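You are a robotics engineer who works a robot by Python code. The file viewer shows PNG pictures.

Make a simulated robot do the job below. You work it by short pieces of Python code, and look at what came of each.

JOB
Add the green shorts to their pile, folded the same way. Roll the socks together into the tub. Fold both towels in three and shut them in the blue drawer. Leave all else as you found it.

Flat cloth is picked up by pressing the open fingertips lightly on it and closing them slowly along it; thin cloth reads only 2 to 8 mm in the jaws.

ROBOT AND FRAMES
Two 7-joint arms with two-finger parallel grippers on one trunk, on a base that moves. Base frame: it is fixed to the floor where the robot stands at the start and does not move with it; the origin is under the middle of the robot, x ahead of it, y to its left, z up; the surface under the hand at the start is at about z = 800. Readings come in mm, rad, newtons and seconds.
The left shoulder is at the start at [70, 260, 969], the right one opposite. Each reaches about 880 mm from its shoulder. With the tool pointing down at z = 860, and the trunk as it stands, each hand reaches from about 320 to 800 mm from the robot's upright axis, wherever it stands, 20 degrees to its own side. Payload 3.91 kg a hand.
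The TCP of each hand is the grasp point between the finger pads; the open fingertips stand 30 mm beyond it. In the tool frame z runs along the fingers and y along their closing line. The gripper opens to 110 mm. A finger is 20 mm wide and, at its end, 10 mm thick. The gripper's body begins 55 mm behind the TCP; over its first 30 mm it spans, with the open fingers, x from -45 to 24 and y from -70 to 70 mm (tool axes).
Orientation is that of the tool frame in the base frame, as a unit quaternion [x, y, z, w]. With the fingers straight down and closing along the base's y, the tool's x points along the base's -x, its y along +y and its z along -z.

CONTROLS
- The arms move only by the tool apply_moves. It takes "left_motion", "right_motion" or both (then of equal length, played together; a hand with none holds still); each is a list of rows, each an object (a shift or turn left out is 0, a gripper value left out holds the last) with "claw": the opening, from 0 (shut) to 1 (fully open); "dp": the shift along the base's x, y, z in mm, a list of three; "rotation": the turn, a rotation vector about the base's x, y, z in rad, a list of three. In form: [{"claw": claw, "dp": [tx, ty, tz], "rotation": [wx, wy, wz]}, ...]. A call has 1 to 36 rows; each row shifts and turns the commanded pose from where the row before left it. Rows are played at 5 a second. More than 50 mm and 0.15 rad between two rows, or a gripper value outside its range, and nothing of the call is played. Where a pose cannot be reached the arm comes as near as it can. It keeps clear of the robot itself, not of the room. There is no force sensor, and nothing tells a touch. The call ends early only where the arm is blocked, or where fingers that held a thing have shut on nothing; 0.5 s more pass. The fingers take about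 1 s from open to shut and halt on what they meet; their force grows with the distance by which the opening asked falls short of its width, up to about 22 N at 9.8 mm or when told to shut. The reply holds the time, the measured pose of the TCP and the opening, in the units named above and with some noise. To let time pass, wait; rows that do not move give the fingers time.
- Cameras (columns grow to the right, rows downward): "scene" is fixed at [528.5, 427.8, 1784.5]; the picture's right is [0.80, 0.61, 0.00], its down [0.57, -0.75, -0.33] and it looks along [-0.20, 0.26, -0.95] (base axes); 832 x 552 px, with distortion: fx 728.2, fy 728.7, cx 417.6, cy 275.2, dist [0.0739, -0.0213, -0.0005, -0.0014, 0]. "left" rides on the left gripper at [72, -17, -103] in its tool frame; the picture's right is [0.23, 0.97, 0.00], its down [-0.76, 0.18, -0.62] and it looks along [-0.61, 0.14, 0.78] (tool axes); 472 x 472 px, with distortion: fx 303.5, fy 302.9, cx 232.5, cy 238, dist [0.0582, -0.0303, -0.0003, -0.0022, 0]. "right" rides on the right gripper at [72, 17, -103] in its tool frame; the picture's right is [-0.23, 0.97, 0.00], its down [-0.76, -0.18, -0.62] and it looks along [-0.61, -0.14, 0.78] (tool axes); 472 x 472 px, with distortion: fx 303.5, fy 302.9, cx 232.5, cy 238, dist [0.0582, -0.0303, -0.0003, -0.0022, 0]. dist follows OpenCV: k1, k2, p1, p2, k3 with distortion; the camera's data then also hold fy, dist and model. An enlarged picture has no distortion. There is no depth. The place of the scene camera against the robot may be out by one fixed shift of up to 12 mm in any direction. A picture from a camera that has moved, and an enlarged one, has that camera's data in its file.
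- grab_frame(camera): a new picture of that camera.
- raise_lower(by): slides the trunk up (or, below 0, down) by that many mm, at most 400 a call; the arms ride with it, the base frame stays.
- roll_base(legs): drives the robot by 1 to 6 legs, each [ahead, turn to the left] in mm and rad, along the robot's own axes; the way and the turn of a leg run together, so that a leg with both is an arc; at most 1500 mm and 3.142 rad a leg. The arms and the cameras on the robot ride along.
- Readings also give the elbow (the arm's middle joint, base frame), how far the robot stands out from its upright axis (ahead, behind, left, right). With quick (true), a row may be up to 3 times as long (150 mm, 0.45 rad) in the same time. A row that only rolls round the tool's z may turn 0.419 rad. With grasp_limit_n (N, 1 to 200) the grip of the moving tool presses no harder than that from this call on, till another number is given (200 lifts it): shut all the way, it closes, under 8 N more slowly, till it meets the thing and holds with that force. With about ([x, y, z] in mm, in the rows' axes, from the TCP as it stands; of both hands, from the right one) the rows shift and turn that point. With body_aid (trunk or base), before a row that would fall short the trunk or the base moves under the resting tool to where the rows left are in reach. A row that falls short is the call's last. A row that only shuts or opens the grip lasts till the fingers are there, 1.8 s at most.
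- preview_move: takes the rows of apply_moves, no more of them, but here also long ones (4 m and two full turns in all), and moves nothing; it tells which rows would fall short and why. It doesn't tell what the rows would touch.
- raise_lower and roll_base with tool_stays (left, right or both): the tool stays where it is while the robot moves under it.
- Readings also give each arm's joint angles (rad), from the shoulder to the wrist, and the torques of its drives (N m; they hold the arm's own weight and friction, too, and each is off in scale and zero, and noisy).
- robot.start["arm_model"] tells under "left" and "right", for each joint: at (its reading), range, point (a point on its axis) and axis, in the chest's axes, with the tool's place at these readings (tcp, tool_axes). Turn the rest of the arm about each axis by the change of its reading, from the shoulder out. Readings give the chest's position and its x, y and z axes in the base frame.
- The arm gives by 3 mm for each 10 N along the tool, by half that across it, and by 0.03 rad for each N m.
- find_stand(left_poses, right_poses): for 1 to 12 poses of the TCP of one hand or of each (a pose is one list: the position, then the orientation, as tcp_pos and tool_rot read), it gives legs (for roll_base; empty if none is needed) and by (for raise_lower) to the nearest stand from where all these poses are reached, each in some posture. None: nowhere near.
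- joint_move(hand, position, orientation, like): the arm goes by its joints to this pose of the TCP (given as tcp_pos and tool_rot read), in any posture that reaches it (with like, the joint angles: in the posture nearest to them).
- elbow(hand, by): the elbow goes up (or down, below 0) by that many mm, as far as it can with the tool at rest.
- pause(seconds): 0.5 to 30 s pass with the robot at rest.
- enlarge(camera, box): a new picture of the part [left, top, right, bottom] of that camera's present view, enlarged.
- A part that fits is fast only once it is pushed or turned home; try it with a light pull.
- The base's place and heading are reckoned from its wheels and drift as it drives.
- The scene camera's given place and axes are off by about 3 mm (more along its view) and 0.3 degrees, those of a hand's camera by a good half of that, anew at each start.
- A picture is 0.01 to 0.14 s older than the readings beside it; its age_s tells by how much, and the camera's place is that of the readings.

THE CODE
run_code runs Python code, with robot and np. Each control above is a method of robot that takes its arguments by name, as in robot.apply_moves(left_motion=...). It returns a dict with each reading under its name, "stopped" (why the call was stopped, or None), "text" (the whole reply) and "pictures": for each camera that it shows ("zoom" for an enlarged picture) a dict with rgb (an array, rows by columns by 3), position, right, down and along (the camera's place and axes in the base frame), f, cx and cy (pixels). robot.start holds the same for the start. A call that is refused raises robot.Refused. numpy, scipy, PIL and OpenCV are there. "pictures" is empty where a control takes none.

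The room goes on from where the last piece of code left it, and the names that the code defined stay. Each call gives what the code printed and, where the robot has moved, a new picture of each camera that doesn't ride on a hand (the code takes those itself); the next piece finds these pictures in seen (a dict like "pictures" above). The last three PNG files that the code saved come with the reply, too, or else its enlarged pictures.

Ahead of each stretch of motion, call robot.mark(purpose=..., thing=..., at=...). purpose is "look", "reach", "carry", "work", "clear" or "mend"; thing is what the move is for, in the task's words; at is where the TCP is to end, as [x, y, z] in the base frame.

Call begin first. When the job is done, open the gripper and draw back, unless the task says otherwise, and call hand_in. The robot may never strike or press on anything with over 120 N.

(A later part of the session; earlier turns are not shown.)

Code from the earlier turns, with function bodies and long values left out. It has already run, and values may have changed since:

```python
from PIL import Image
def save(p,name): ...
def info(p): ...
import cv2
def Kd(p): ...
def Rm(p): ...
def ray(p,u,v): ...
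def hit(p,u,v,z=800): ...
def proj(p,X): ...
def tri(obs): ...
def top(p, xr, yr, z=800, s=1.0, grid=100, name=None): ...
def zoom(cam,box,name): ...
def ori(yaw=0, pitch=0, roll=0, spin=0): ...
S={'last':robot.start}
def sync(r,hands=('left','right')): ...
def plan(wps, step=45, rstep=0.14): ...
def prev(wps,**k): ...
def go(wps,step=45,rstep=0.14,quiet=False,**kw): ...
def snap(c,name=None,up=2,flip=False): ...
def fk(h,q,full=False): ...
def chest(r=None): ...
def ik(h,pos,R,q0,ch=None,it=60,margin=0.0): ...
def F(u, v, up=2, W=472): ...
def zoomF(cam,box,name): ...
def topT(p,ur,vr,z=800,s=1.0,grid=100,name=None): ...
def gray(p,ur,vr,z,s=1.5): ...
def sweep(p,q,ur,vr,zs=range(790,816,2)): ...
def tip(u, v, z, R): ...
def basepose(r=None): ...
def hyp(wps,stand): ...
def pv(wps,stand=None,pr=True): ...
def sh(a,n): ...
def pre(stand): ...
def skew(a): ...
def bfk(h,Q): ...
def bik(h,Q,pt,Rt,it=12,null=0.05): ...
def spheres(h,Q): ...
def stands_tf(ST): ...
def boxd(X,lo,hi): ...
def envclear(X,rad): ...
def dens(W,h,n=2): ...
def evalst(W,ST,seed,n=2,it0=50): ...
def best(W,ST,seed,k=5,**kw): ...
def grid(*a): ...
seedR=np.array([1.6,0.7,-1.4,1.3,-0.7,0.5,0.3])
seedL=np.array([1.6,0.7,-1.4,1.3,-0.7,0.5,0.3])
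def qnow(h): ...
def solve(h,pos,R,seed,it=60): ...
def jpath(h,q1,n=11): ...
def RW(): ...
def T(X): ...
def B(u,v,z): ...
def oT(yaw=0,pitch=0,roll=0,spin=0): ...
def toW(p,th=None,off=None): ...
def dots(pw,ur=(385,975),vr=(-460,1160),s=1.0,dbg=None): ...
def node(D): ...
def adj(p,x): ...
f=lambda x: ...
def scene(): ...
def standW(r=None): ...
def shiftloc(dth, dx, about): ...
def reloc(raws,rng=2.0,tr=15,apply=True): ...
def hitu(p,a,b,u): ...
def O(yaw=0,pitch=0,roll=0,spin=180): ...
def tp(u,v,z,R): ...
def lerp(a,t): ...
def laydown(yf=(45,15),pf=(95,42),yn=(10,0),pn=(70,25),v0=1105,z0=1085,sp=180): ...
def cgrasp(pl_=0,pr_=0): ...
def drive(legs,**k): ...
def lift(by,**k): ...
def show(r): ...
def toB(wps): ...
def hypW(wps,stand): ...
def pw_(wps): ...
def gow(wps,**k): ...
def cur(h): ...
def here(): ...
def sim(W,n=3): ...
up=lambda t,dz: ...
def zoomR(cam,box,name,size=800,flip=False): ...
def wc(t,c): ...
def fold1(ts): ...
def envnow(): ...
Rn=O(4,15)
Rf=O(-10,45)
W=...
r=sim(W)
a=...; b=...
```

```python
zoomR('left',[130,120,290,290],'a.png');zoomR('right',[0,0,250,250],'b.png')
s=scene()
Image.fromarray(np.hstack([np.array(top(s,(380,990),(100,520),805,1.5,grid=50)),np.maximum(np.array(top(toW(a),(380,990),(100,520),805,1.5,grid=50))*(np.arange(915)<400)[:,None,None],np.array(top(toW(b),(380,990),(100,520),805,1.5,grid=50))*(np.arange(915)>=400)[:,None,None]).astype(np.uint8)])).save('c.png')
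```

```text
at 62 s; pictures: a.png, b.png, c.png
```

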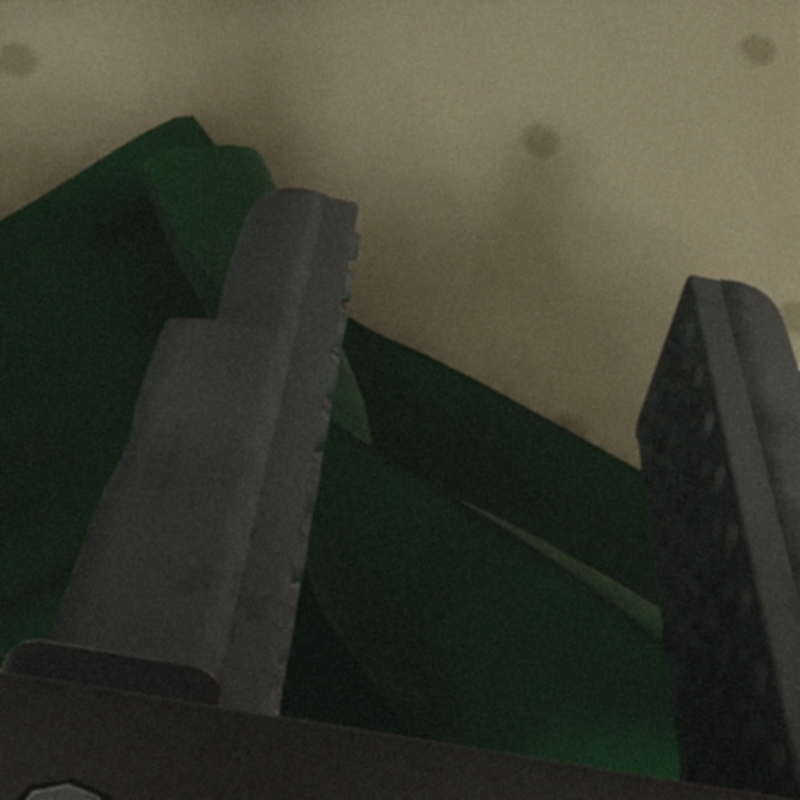

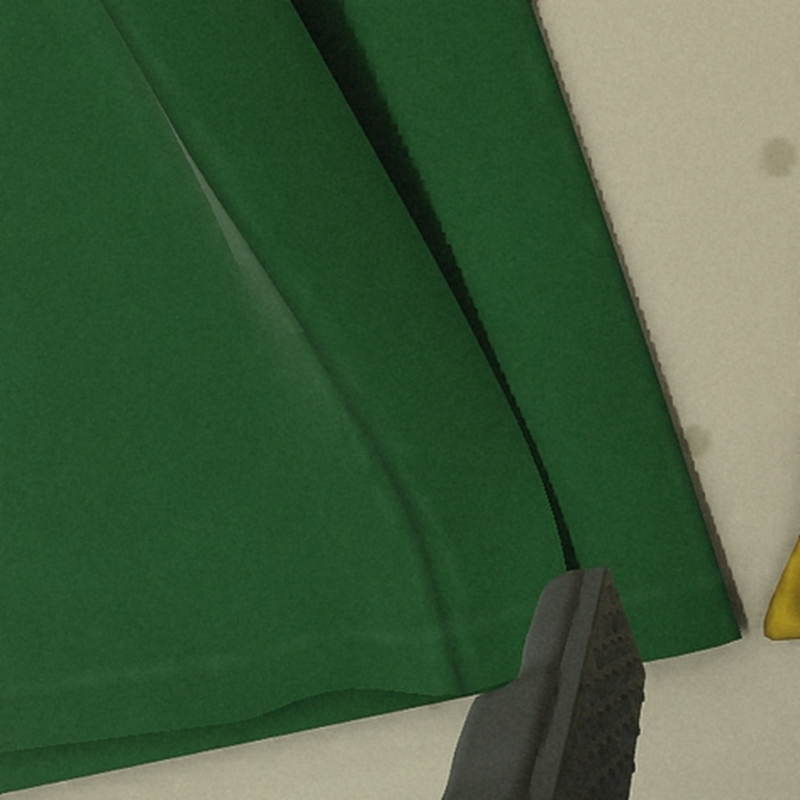

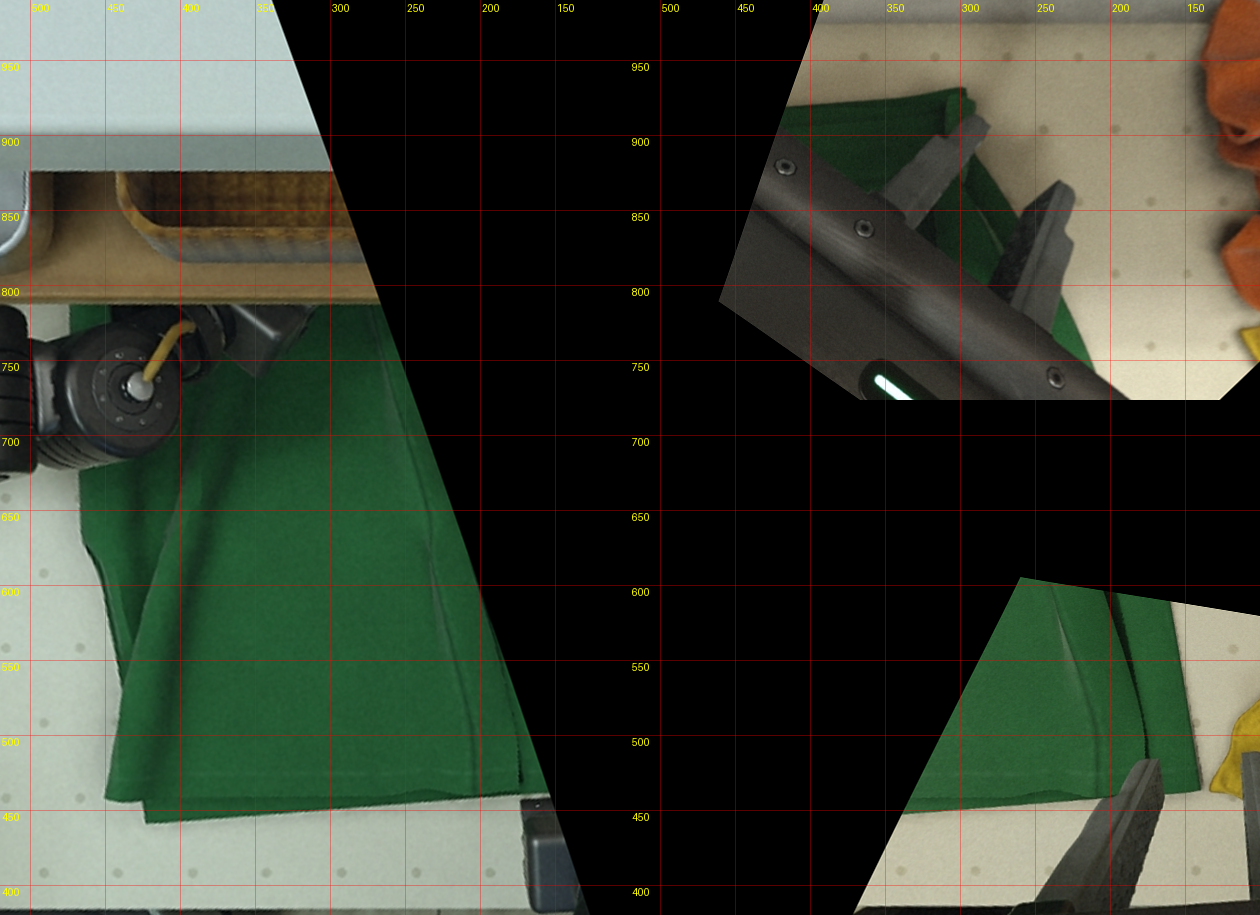

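```python
Rn=O(4,8)
W=[dict(right=wc(tp(535,232,835,Rn),0),left=tp(760,400,900,O(-38,50))),dict(right=tp(540,238,812,Rn),n=1),dict(right=tp(540,238,804.6,Rn),n=2)]
if 'every row' in pw_(W):
    robot.mark(purpose='work',thing='smooth the top leg of the green shorts onto the lower one',at=B(538,210,835).tolist())
    gow(W)
    b=snap('right','b.png')
```

```text
None every row is in reach
t 64.0 stopped: None chest z 1038.2
  left tip [760.2 400.7 900.8] z [ 0.61 -0.47 -0.64] y [-0.61 -0.79 -0.  ] w 33.2 elb [ 675.  758. 1076.] q [ 1.66  0.4  -1.44  1.66 -1.38 -0.72 -0.45]
  right tip [541.  238.9 805.9] z [ 0.14  0.01 -0.99] y [ 0.07 -1.    0.  ] w 0.0 elb [ 267.  204. 1157.] q [ 1.93  0.2  -2.09  1.38 -1.07  0.37 -1.06]
pic 29 right [474. 389. 948.]
at 64 s; pictures: scene, b.png
```

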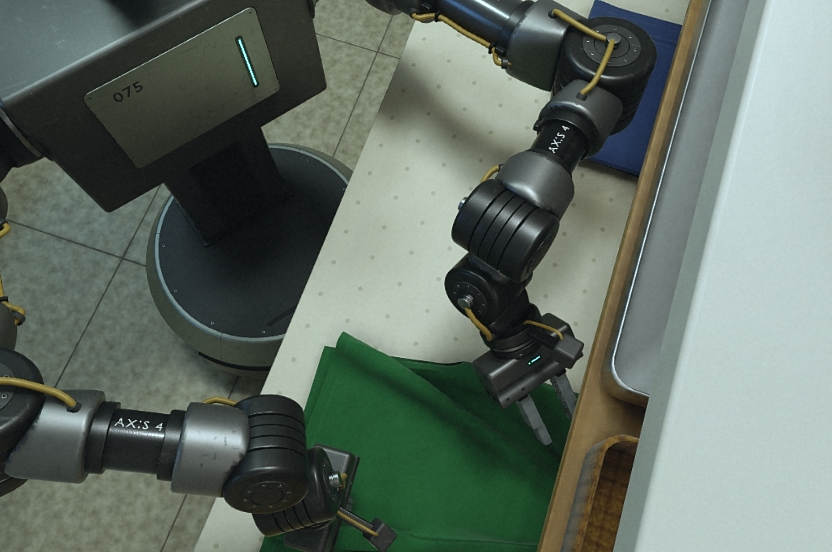

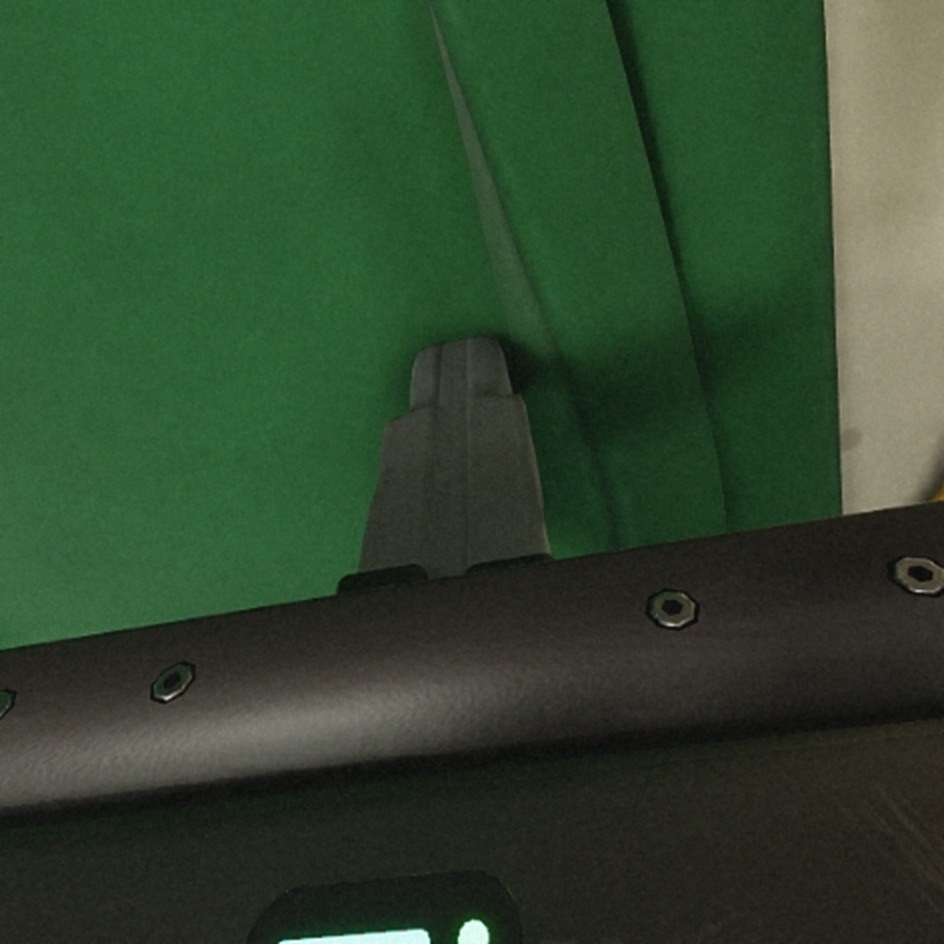

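```python
b0=toW(b)
gow([dict(right=tp(538,222,804.6,Rn),n=3)])
b=snap('right','b.png')
Image.fromarray(np.hstack([np.array(top(b0,(450,660),(110,320),804,3,grid=20)),np.array(top(toW(b),(450,660),(110,320),804,3,grid=20))])).save('c.png')
```

```text
t 64.9 stopped: None chest z 1038.2
  left tip [760.3 400.9 900.8] z [ 0.61 -0.47 -0.64] y [-0.61 -0.79  0.  ] w 33.2 elb [ 675.  758. 1075.] q [ 1.66  0.4  -1.44  1.66 -1.38 -0.72 -0.45]
  right tip [539.7 224.4 806.1] z [ 0.14  0.01 -0.99] y [ 0.07 -1.   -0.  ] w 0.0 elb [ 263.  200. 1156.] q [ 1.93  0.22 -2.1   1.35 -1.06  0.38 -1.1 ]
pic 30 right [477. 375. 948.]
at 65 s; pictures: scene, b.png, c.png
```

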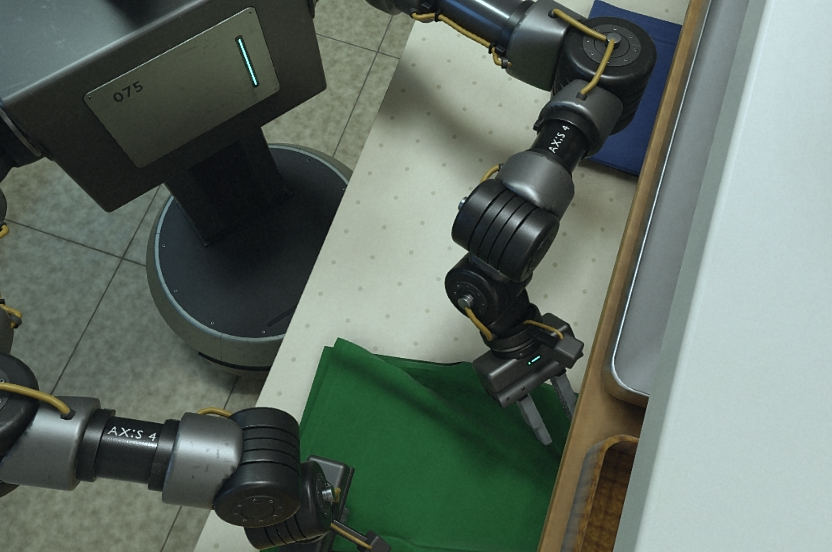

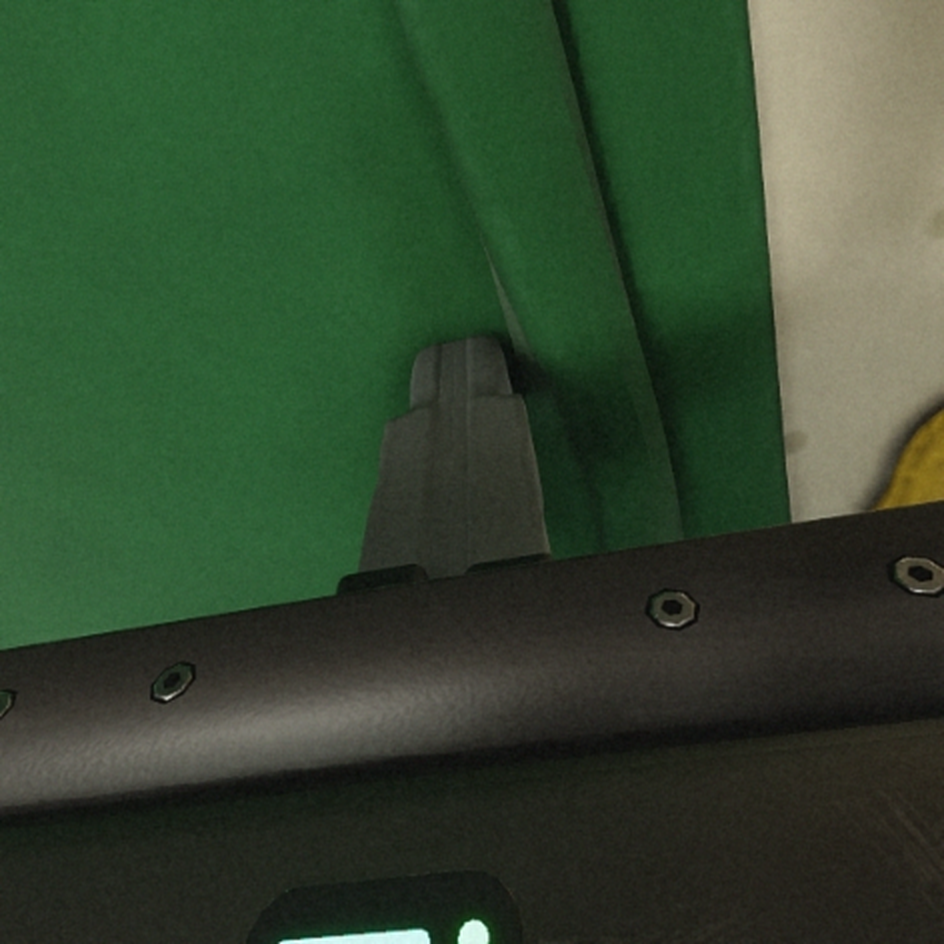

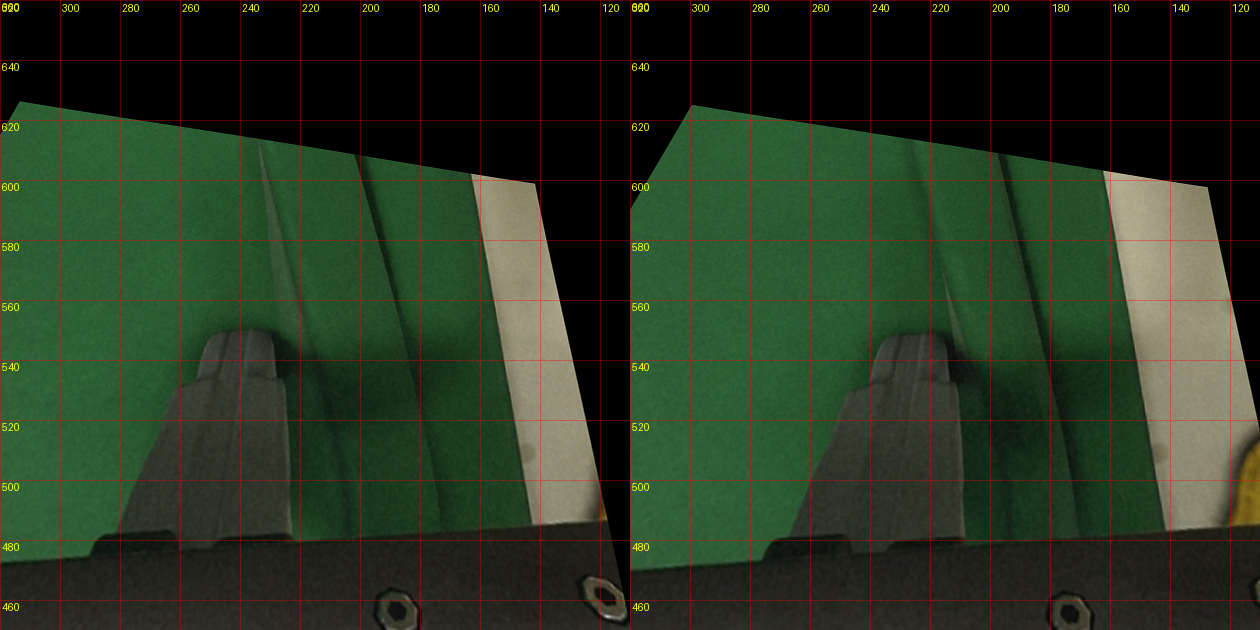

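```python
b0=toW(b)
gow([dict(right=tp(538,218,818,Rn),n=1),dict(right=tp(532,192,818,Rn),n=1),dict(right=tp(532,190,804.6,Rn),n=2)])
b=snap('right','b.png')
Image.fromarray(np.hstack([np.array(top(b0,(450,660),(110,320),804,3,grid=20)),np.array(top(toW(b),(450,660),(110,320),804,3,grid=20))])).save('c.png')
```

```text
t 66.0 stopped: None chest z 1038.2
  left tip [760.2 400.7 901. ] z [ 0.61 -0.47 -0.64] y [-0.61 -0.79 -0.  ] w 33.2 elb [ 675.  758. 1076.] q [ 1.66  0.4  -1.44  1.66 -1.38 -0.72 -0.45]
  right tip [532.9 190.6 806.1] z [ 0.14  0.01 -0.99] y [ 0.07 -1.   -0.  ] w 0.0 elb [ 254.  191. 1154.] q [ 1.93  0.25 -2.14  1.3  -1.06  0.41 -1.18]
pic 31 right [481. 341. 948.]
at 66 s; pictures: scene, b.png, c.png
```

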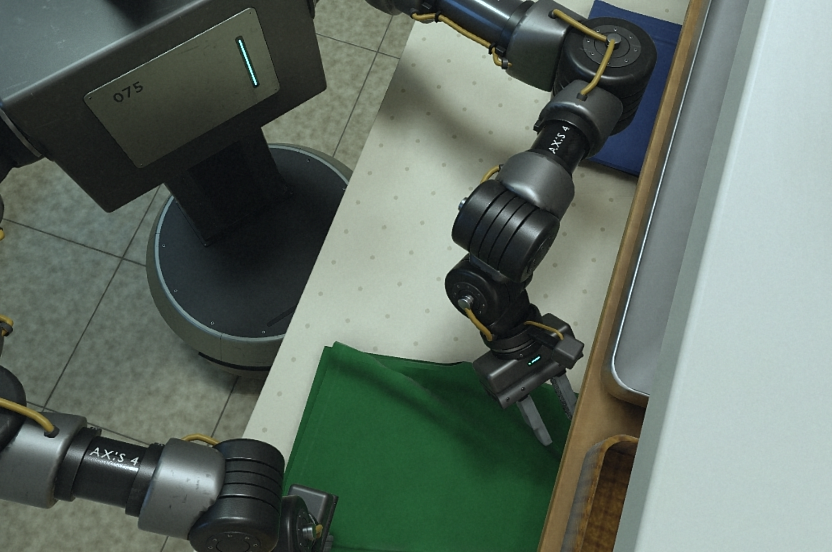

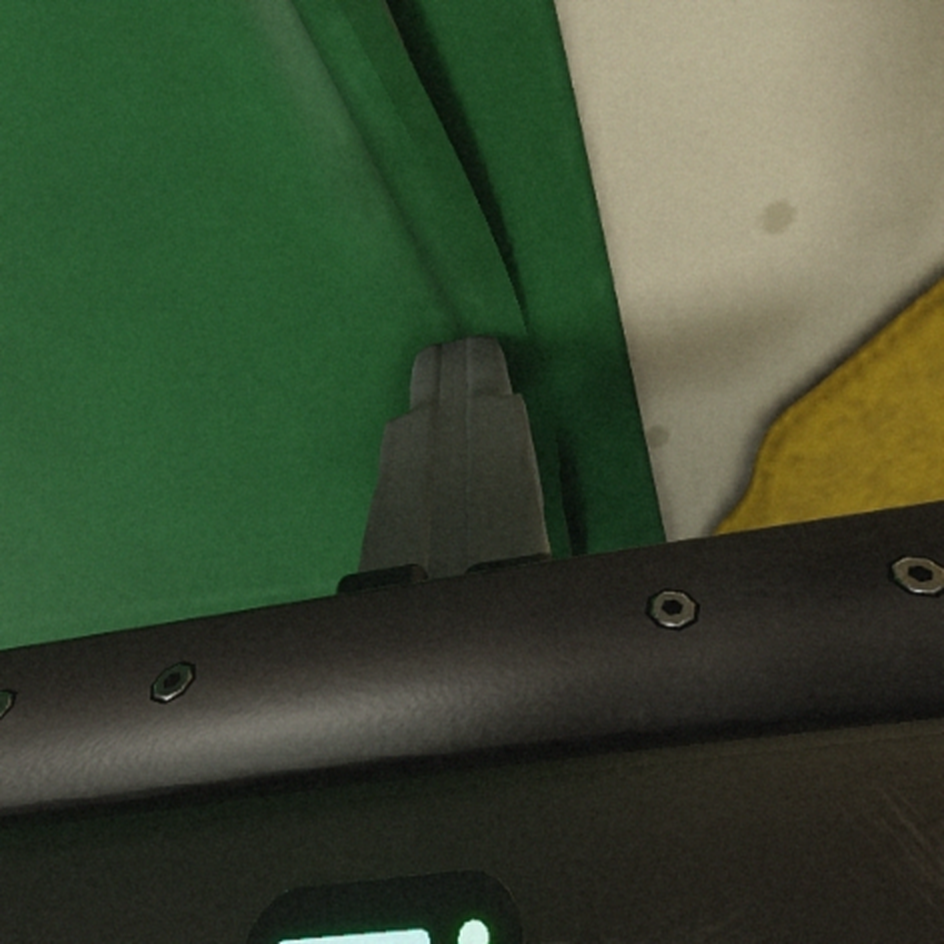

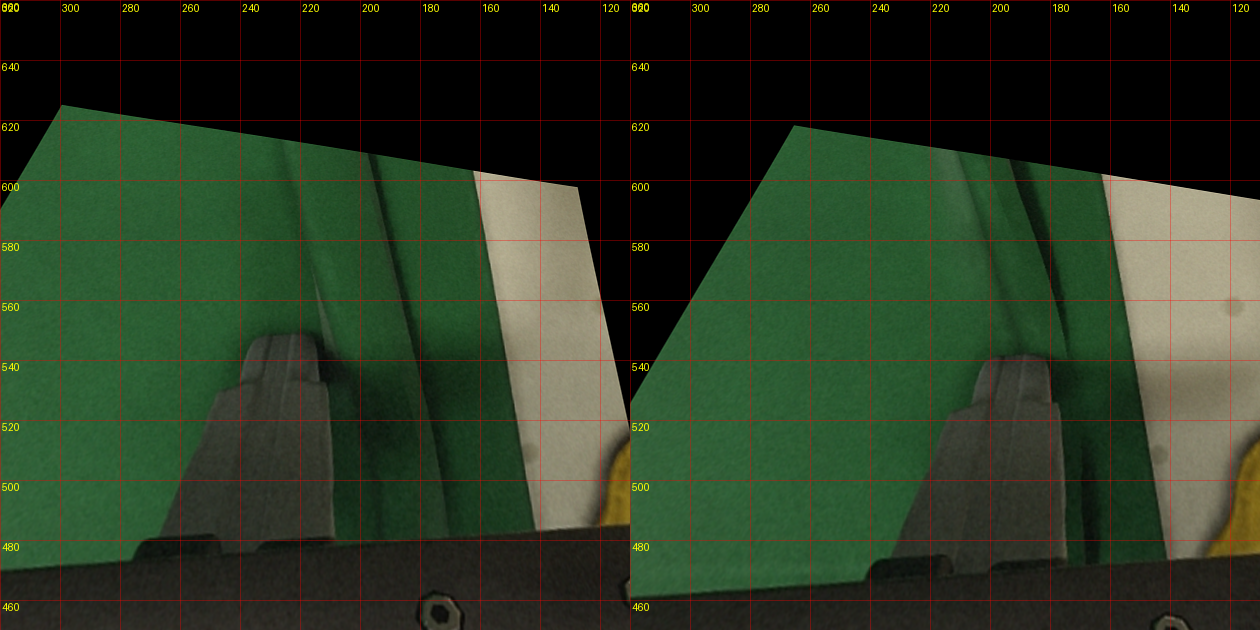

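```python
def enh(name,g=0.6):
    a=np.array(Image.open(name)).astype(np.float32);lo,hi=np.percentile(a[...,1],[1,97]);a=np.clip((a-lo*.6)/(hi-lo*.6),0,1)**g
    Image.fromarray(cv2.GaussianBlur((a*255).astype(np.uint8),(0,0),1.0)).save(name)
zoomR('right',[110,0,300,190],'a.png');zoomR('right',[210,150,350,290],'b.png')
a=snap('left','c.png')
```

```text
pic 32 left [ 530.  641. 1042.]
at 66 s; pictures: a.png, b.png, c.png
```

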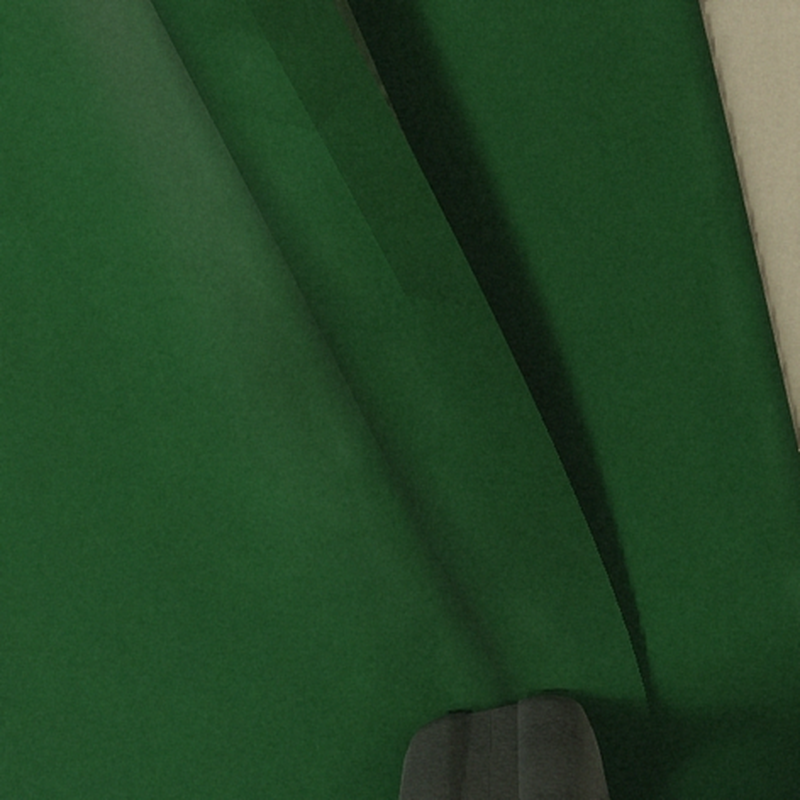

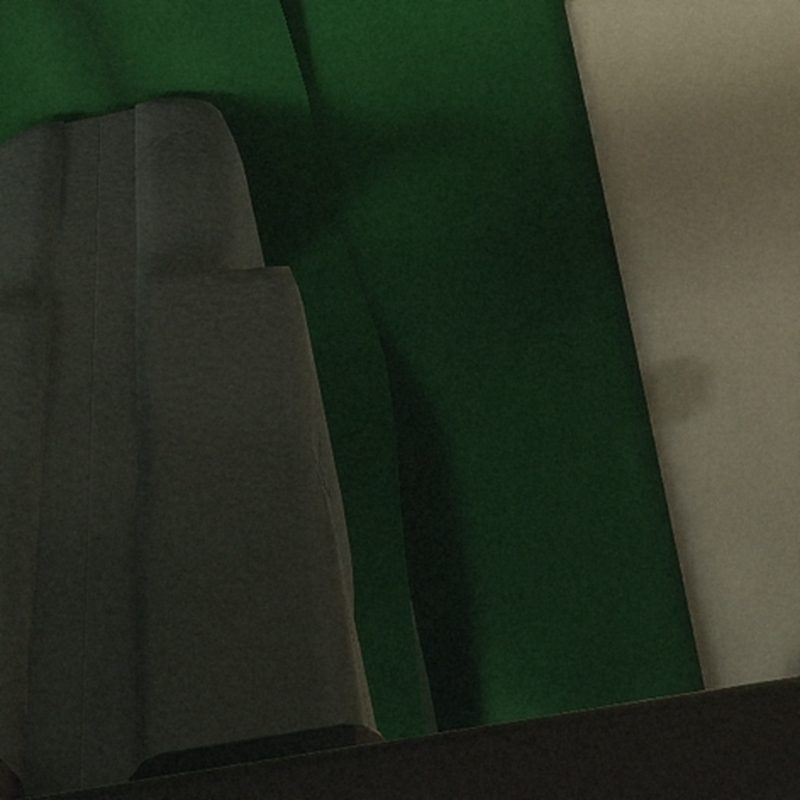

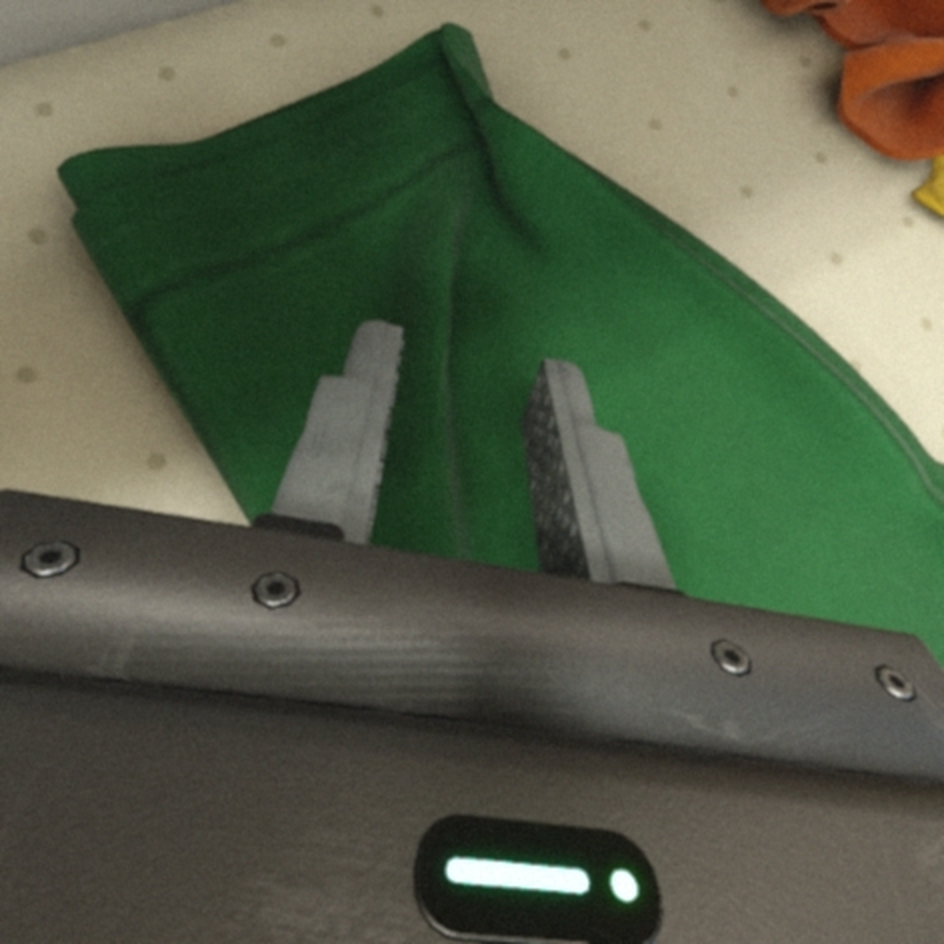

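```python
b0=toW(b)
gow([dict(right=tp(532,161,804.8,Rn),n=5),dict(right=tp(545,175,880,Rn),n=2)])
b=snap('right','b.png');a=snap('left','a.png');s=scene()
Image.fromarray(np.hstack([np.array(top(s,(380,800),(100,520),805,1.5,grid=50)),np.array(top(toW(b),(450,660),(110,320),804,3,grid=20))])).save('c.png')
```

```text
t 67.9 stopped: None chest z 1038.1
  left tip [760.5 400.4 900.5] z [ 0.61 -0.47 -0.64] y [-0.61 -0.79 -0.  ] w 33.2 elb [ 675.  758. 1075.] q [ 1.66  0.4  -1.44  1.66 -1.38 -0.72 -0.45]
  right tip [545.9 175.8 879.3] z [ 0.14  0.01 -0.99] y [ 0.07 -1.    0.  ] w 0.0 elb [ 259.  215. 1190.] q [ 2.03  0.19 -2.17  1.13 -1.14  0.59 -1.29]
pic 33 right [ 498.  331. 1021.]
pic 34 left [ 530.  641. 1042.]
at 68 s; pictures: scene, b.png, a.png, c.png
```

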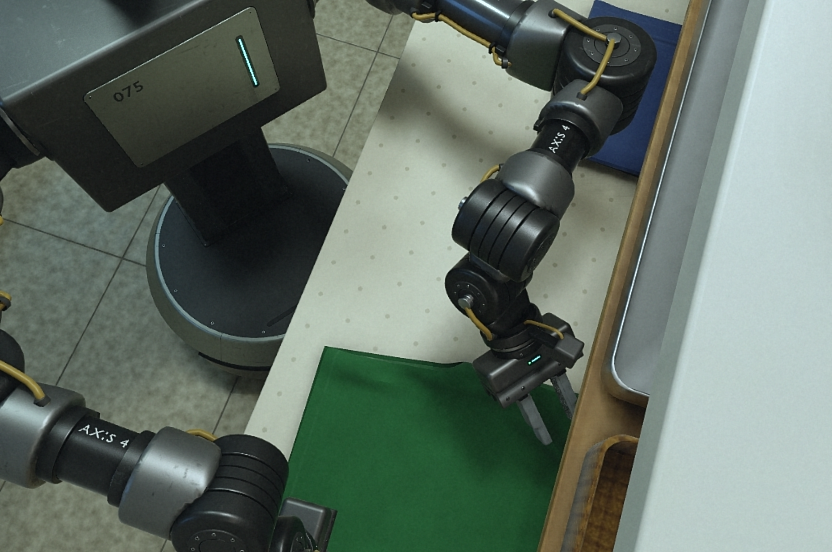

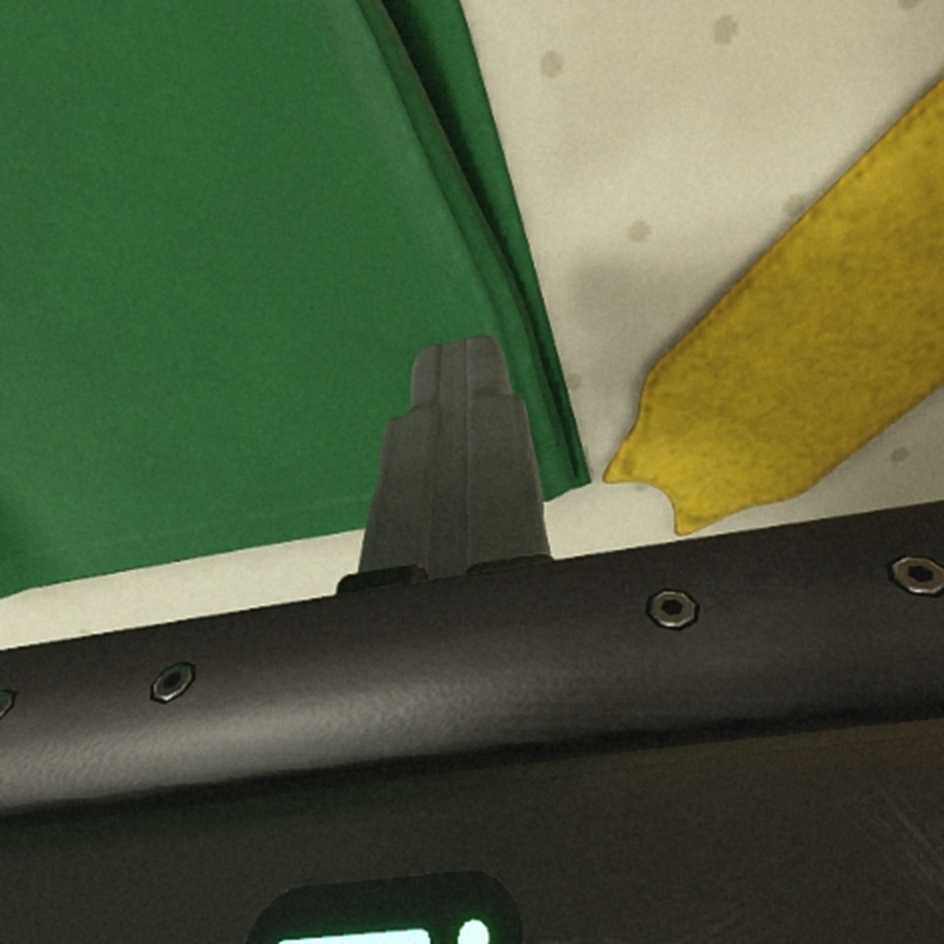

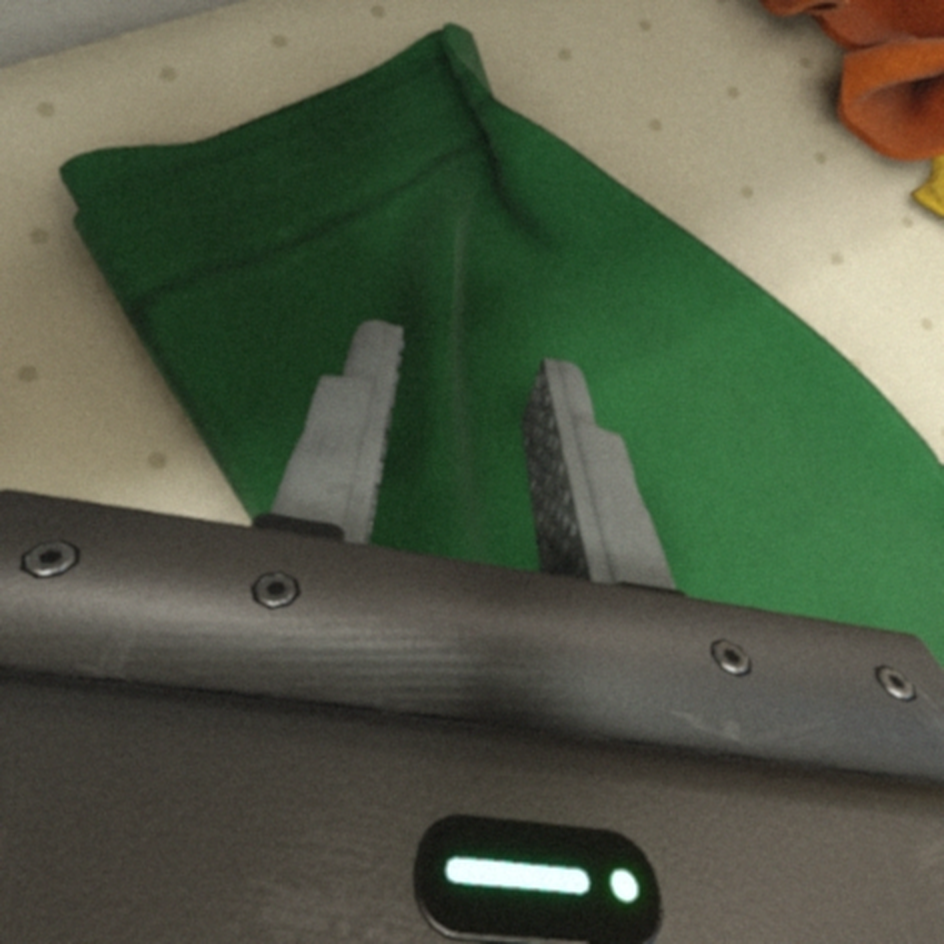

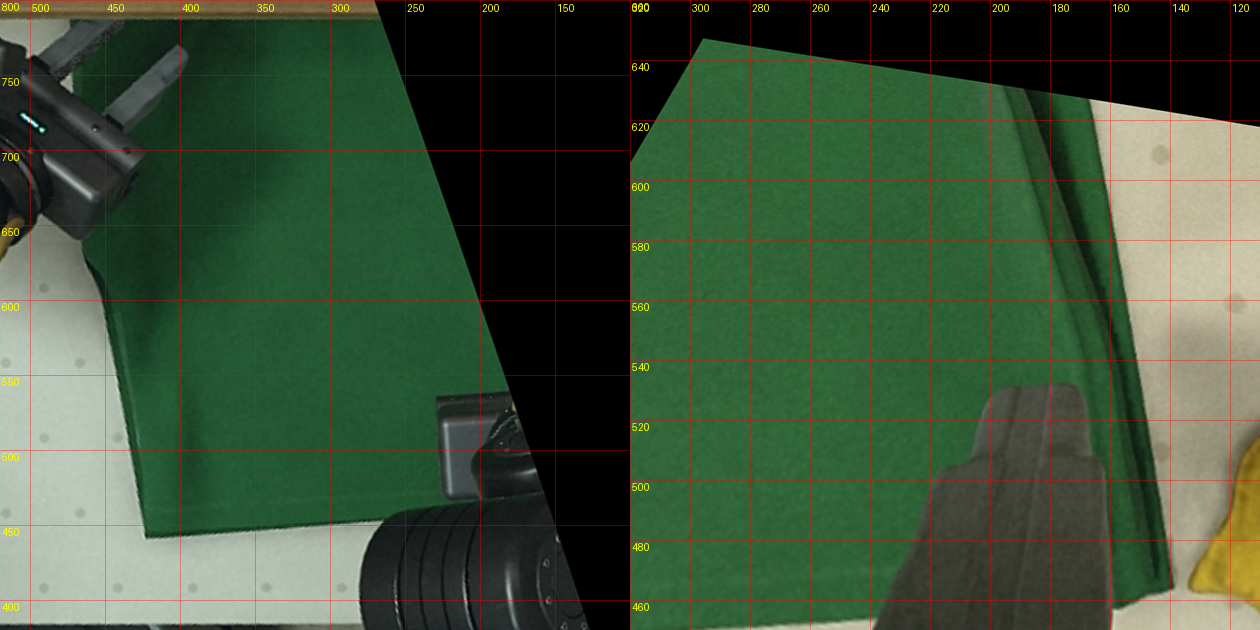

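```python
def laydown(yf=(55,70),pf=(88,40),yn=(0,0),pn=(55,20),v0=1085,z0=1055,uf=895,un=665,ts=np.linspace(0,1,6)):
    W=[]
    for t in ts:
        v=v0+(830-v0)*t; z=z0+(838-z0)*t
        W.append({'right':tp(uf,v,z,O(lerp(yf,t),lerp(pf,t),0,90)),'left':tp(un,v,z,O(lerp(yn,t),lerp(pn,t),0,180))})
    return W
u,v,h,cz=here()
ST=grid([u],[v],[15,20,25,30,35,40,45],[cz,1100,1160])
for kw in[{},dict(yf=(45,60)),dict(yf=(45,60),yn=(-15,-20),pn=(55,35))]:
    print(kw);r=best(laydown(**kw),ST,dict(left=seedL,right=seedR),k=3)
def cgrasp(pl_=0,pr_=0):
    return [{'left':tp(653,438,z,O(-86,pl_)),'right':tp(672,210,z,O(-86,pr_))} for z in(850,803,900)]
ST=grid([u],[v],[-10,-15,-20,-25,-30,-36],[cz,1100,1160])
for kw in[dict(pl_=5,pr_=10),dict(pl_=15,pr_=20),dict(pl_=20,pr_=35)]:
    print(kw);r=best(cgrasp(**kw),ST,dict(left=seedL,right=seedR),k=3)
```

```text
{}
[ 106.  706.   15. 1038.] score 26.0 arms 121.0 ('l', 'err', 0.0, 'mar', 0.35, 'env', 67.0, 'tr', 55.0) ('r', 'err', 0.0, 'mar', 0.2, 'env', 6.0, 'tr', 50.0)
[ 106.  706.   20. 1038.] score 26.0 arms 121.0 ('l', 'err', 0.0, 'mar', 0.25, 'env', 67.0, 'tr', 43.0) ('r', 'err', 0.0, 'mar', 0.41, 'env', 6.0, 'tr', 76.0)
[ 106.  706.   25. 1038.] score 26.0 arms 121.0 ('l', 'err', 0.0, 'mar', 0.15, 'env', 67.0, 'tr', 32.0) ('r', 'err', 0.0, 'mar', 0.59, 'env', 6.0, 'tr', 97.0)
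left [ 2.28  0.75 -1.87  2.   -1.01 -0.26 -0.57] [ 2.04 -0.05 -2.01  1.62 -1.03  0.11 -0.15]
right [ 1.6  -0.21 -1.49  0.49 -0.1   0.   -0.05] [ 1.69  0.19 -1.84  0.74 -0.77  0.46 -0.15]
{'yf': (45, 60)}
[ 106.  706.   15. 1038.] score 26.0 arms 98.0 ('l', 'err', 0.0, 'mar', 0.35, 'env', 67.0, 'tr', 55.0) ('r', 'err', 0.0, 'mar', 0.18, 'env', 6.0, 'tr', 49.0)
[ 106.  706.   20. 1038.] score 26.0 arms 98.0 ('l', 'err', 0.0, 'mar', 0.25, 'env', 67.0, 'tr', 43.0) ('r', 'err', 0.0, 'mar', 0.38, 'env', 6.0, 'tr', 72.0)
[ 106.  706.   25. 1038.] score 26.0 arms 98.0 ('l', 'err', 0.0, 'mar', 0.15, 'env', 67.0, 'tr', 32.0) ('r', 'err', 0.0, 'mar', 0.55, 'env', 6.0, 'tr', 92.0)
left [ 2.28  0.75 -1.87  2.   -1.01 -0.26 -0.57] [ 2.04 -0.05 -2.01  1.62 -1.03  0.11 -0.15]
right [ 1.6  -0.22 -1.49  0.59 -0.09 -0.28 -0.04] [ 1.64  0.24 -1.65  0.87 -0.87  0.18 -0.06]
{'yf': (45, 60), 'yn': (-15, -20), 'pn': (55, 35)}
[ 106.  706.   15. 1038.] score 26.0 arms 106.0 ('l', 'err', 0.0, 'mar', 0.49, 'env', 83.0, 'tr', 88.0) ('r', 'err', 0.0, 'mar', 0.18, 'env', 6.0, 'tr', 49.0)
[ 106.  706.   20. 1038.] score 26.0 arms 106.0 ('l', 'err', 0.0, 'mar', 0.47, 'env', 83.0, 'tr', 76.0) ('r', 'err', 0.0, 'mar', 0.38, 'env', 6.0, 'tr', 72.0)
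[ 106.  706.   25. 1038.] score 26.0 arms 106.0 ('l', 'err', 0.0, 'mar', 0.38, 'env', 83.0, 'tr', 65.0) ('r', 'err', 0.0, 'mar', 0.55, 'env', 6.0, 'tr', 92.0)
left [ 2.16  0.87 -1.74  1.93 -0.9  -0.08 -0.94] [ 1.92  0.17 -1.9   1.87 -0.93 -0.28 -0.49]
right [ 1.6  -0.22 -1.49  0.59 -0.09 -0.28 -0.04] [ 1.64  0.24 -1.65  0.87 -0.87  0.18 -0.06]
{'pl_': 5, 'pr_': 10}
[ 106.  706.  -20. 1100.] score 24.0 arms 48.0 ('l', 'err', 0.0, 'mar', 0.11, 'env', 19.0, 'tr', 32.0) ('r', 'err', 0.0, 'mar', 0.17, 'env', 4.0, 'tr', 82.0)
[ 106.  706.  -20. 1160.] score 24.0 arms 58.0 ('l', 'err', 0.0, 'mar', 0.09, 'env', 19.0, 'tr', 39.0) ('r', 'err', 0.0, 'mar', 0.2, 'env', 4.0, 'tr', 88.0)
[ 106.  706.  -20. 1038.] score 10.0 arms 34.0 ('l', 'err', 0.0, 'mar', 0.08, 'env', 19.0, 'tr', 21.0) ('r', 'err', 0.0, 'mar', 0.0, 'env', 4.0, 'tr', 71.0)
left [ 1.88 -0.29 -2.17  0.95 -1.04  0.61 -1.37] [ 1.97 -0.29 -2.17  0.94 -1.08  0.71 -1.39]
right [ 1.82  0.11 -2.33  0.78 -1.25  0.52  0.26] [ 1.9   0.08 -2.39  0.76 -1.3   0.62  0.22]
{'pl_': 15, 'pr_': 20}
[ 106.  706.  -20. 1038.] score 31.0 arms 31.0 ('l', 'err', 0.0, 'mar', 0.29, 'env', 24.0, 'tr', 46.0) ('r', 'err', 0.0, 'mar', 0.09, 'env', 11.0, 'tr', 69.0)
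[ 106.  706.  -20. 1100.] score 31.0 arms 43.0 ('l', 'err', 0.0, 'mar', 0.3, 'env', 24.0, 'tr', 56.0) ('r', 'err', 0.0, 'mar', 0.13, 'env', 11.0, 'tr', 79.0)
[ 106.  706.  -15. 1038.] score 31.0 arms 39.0 ('l', 'err', 0.0, 'mar', 0.15, 'env', 24.0, 'tr', 30.0) ('r', 'err', 0.0, 'mar', 0.1, 'env', 11.0, 'tr', 88.0)
left [ 1.97 -0.1  -2.02  1.21 -0.95  0.49 -1.27] [ 2.06 -0.11 -2.01  1.17 -1.    0.58 -1.29]
right [ 1.94  0.05 -2.37  0.87 -1.33  0.45  0.32] [ 2.01  0.01 -2.44  0.81 -1.37  0.56  0.24]
{'pl_': 20, 'pr_': 35}
[ 106.  706.  -20. 1160.] score -2.0 arms -2.0 ('l', 'err', 0.0, 'mar', 0.37, 'env', 27.0, 'tr', 71.0) ('r', 'err', 0.0, 'mar', 0.07, 'env', 9.0, 'tr', 74.0)
[ 106.  706.  -20. 1100.] score -2.0 arms -2.0 ('l', 'err', 0.0, 'mar', 0.38, 'env', 27.0, 'tr', 67.0) ('r', 'err', 0.0, 'mar', 0.06, 'env', 14.0, 'tr', 70.0)
[ 106.  706.  -15. 1160.] score -2.0 arms -2.0 ('l', 'err', 0.0, 'mar', 0.23, 'env', 27.0, 'tr', 55.0) ('r', 'err', 0.0, 'mar', 0.09, 'env', 9.0, 'tr', 92.0)
left [ 1.69 -0.02 -1.94  1.26 -0.9   0.16 -1.36] [ 1.76 -0.01 -1.88  1.28 -0.97  0.21 -1.35]
right [ 1.67 -0.   -2.28  0.86 -1.36 -0.02  0.47] [ 1.77  0.01 -2.29  0.92 -1.4   0.04  0.47]
at 68 s; pictures: none, as the robot has not moved
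```

```python
RL=O(-86,12);RR=O(-86,18)
u,v,h,cz=here()
W=[dict(left=wc(tp(650,440,870,RL),.58),right=wc(tp(668,212,870,RR),.58))]
Wn=hypW(W,[u,v,-17,cz])
sim(Wn)
if 'every row' in pw_(Wn):
    robot.mark(purpose='reach',thing='both ends of the cross fold line of the green shorts',at=B(672,215,835).tolist())
    gow(Wn,quiet=True)
    def turn(deg,rng=1,**k):
        h0=standW()[1];r=drive([(0,deg)],**k)
        shiftloc(np.radians(-(standW()[1]-h0)*0.02),[0,0],standW()[0]);return r
    turn(19.2)
    a=snap('left','a.png');b=snap('right','b.png');reloc([a,b],rng=1,tr=9);show(S['last'])
    Image.fromarray(np.hstack([np.array(top(toW(a),(550,760),(340,550),804,3,grid=20)),np.array(top(toW(b),(560,770),(110,320),804,3,grid=20))])).save('c.png')
```

```text
arms [181.0, 45.0]
left err [0.0, 0.0] env [9.0, 128.0] min [-2.] q end [ 1.97 -0.23 -1.95  1.   -1.14  0.56 -1.43]
right err [0.0, 0.0] env [143.0, 152.0] min [143.] q end [ 2.    0.17 -2.33  0.99 -1.37  0.42  0.34]
None every row is in reach
t 73.2 stopped: None chest z 1038.8
  left tip [651.8 442.5 870.5] z [ 0.01 -0.21 -0.98] y [-1.   -0.07  0.  ] w 64.3 elb [ 540.  725. 1159.] q [ 1.94 -0.24 -1.89  0.94 -1.21  0.53 -1.51]
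  right tip [670.6 215.9 869.7] z [ 0.02 -0.31 -0.95] y [-1.   -0.07  0.  ] w 63.8 elb [ 424.  296. 1171.] q [ 1.98  0.17 -2.3   0.96 -1.39  0.41  0.31]
  stand (odometry) [105. 708.] -16.5 [730.0, 280.0, 330.0, 380.0]
pic 35 left [ 493.  579. 1016.]
pic 36 right [ 544.  371. 1018.]
reloc dots 5 / 5 dth -0.03 shift [0.4 1.1] rms 1.31
  stand [105. 709.] -16.9
t 73.2 stopped: None chest z 1038.8
  left tip [650.2 439.5 870.5] z [ 0.01 -0.21 -0.98] y [-1.   -0.06  0.  ] w 64.3 elb [ 540.  723. 1159.] q [ 1.94 -0.24 -1.89  0.94 -1.21  0.53 -1.51]
  right tip [667.2 212.7 869.7] z [ 0.02 -0.31 -0.95] y [-1.   -0.07  0.  ] w 63.8 elb [ 421.  295. 1171.] q [ 1.98  0.17 -2.3   0.96 -1.39  0.41  0.31]
at 73 s; pictures: scene, a.png, b.png, c.png
```

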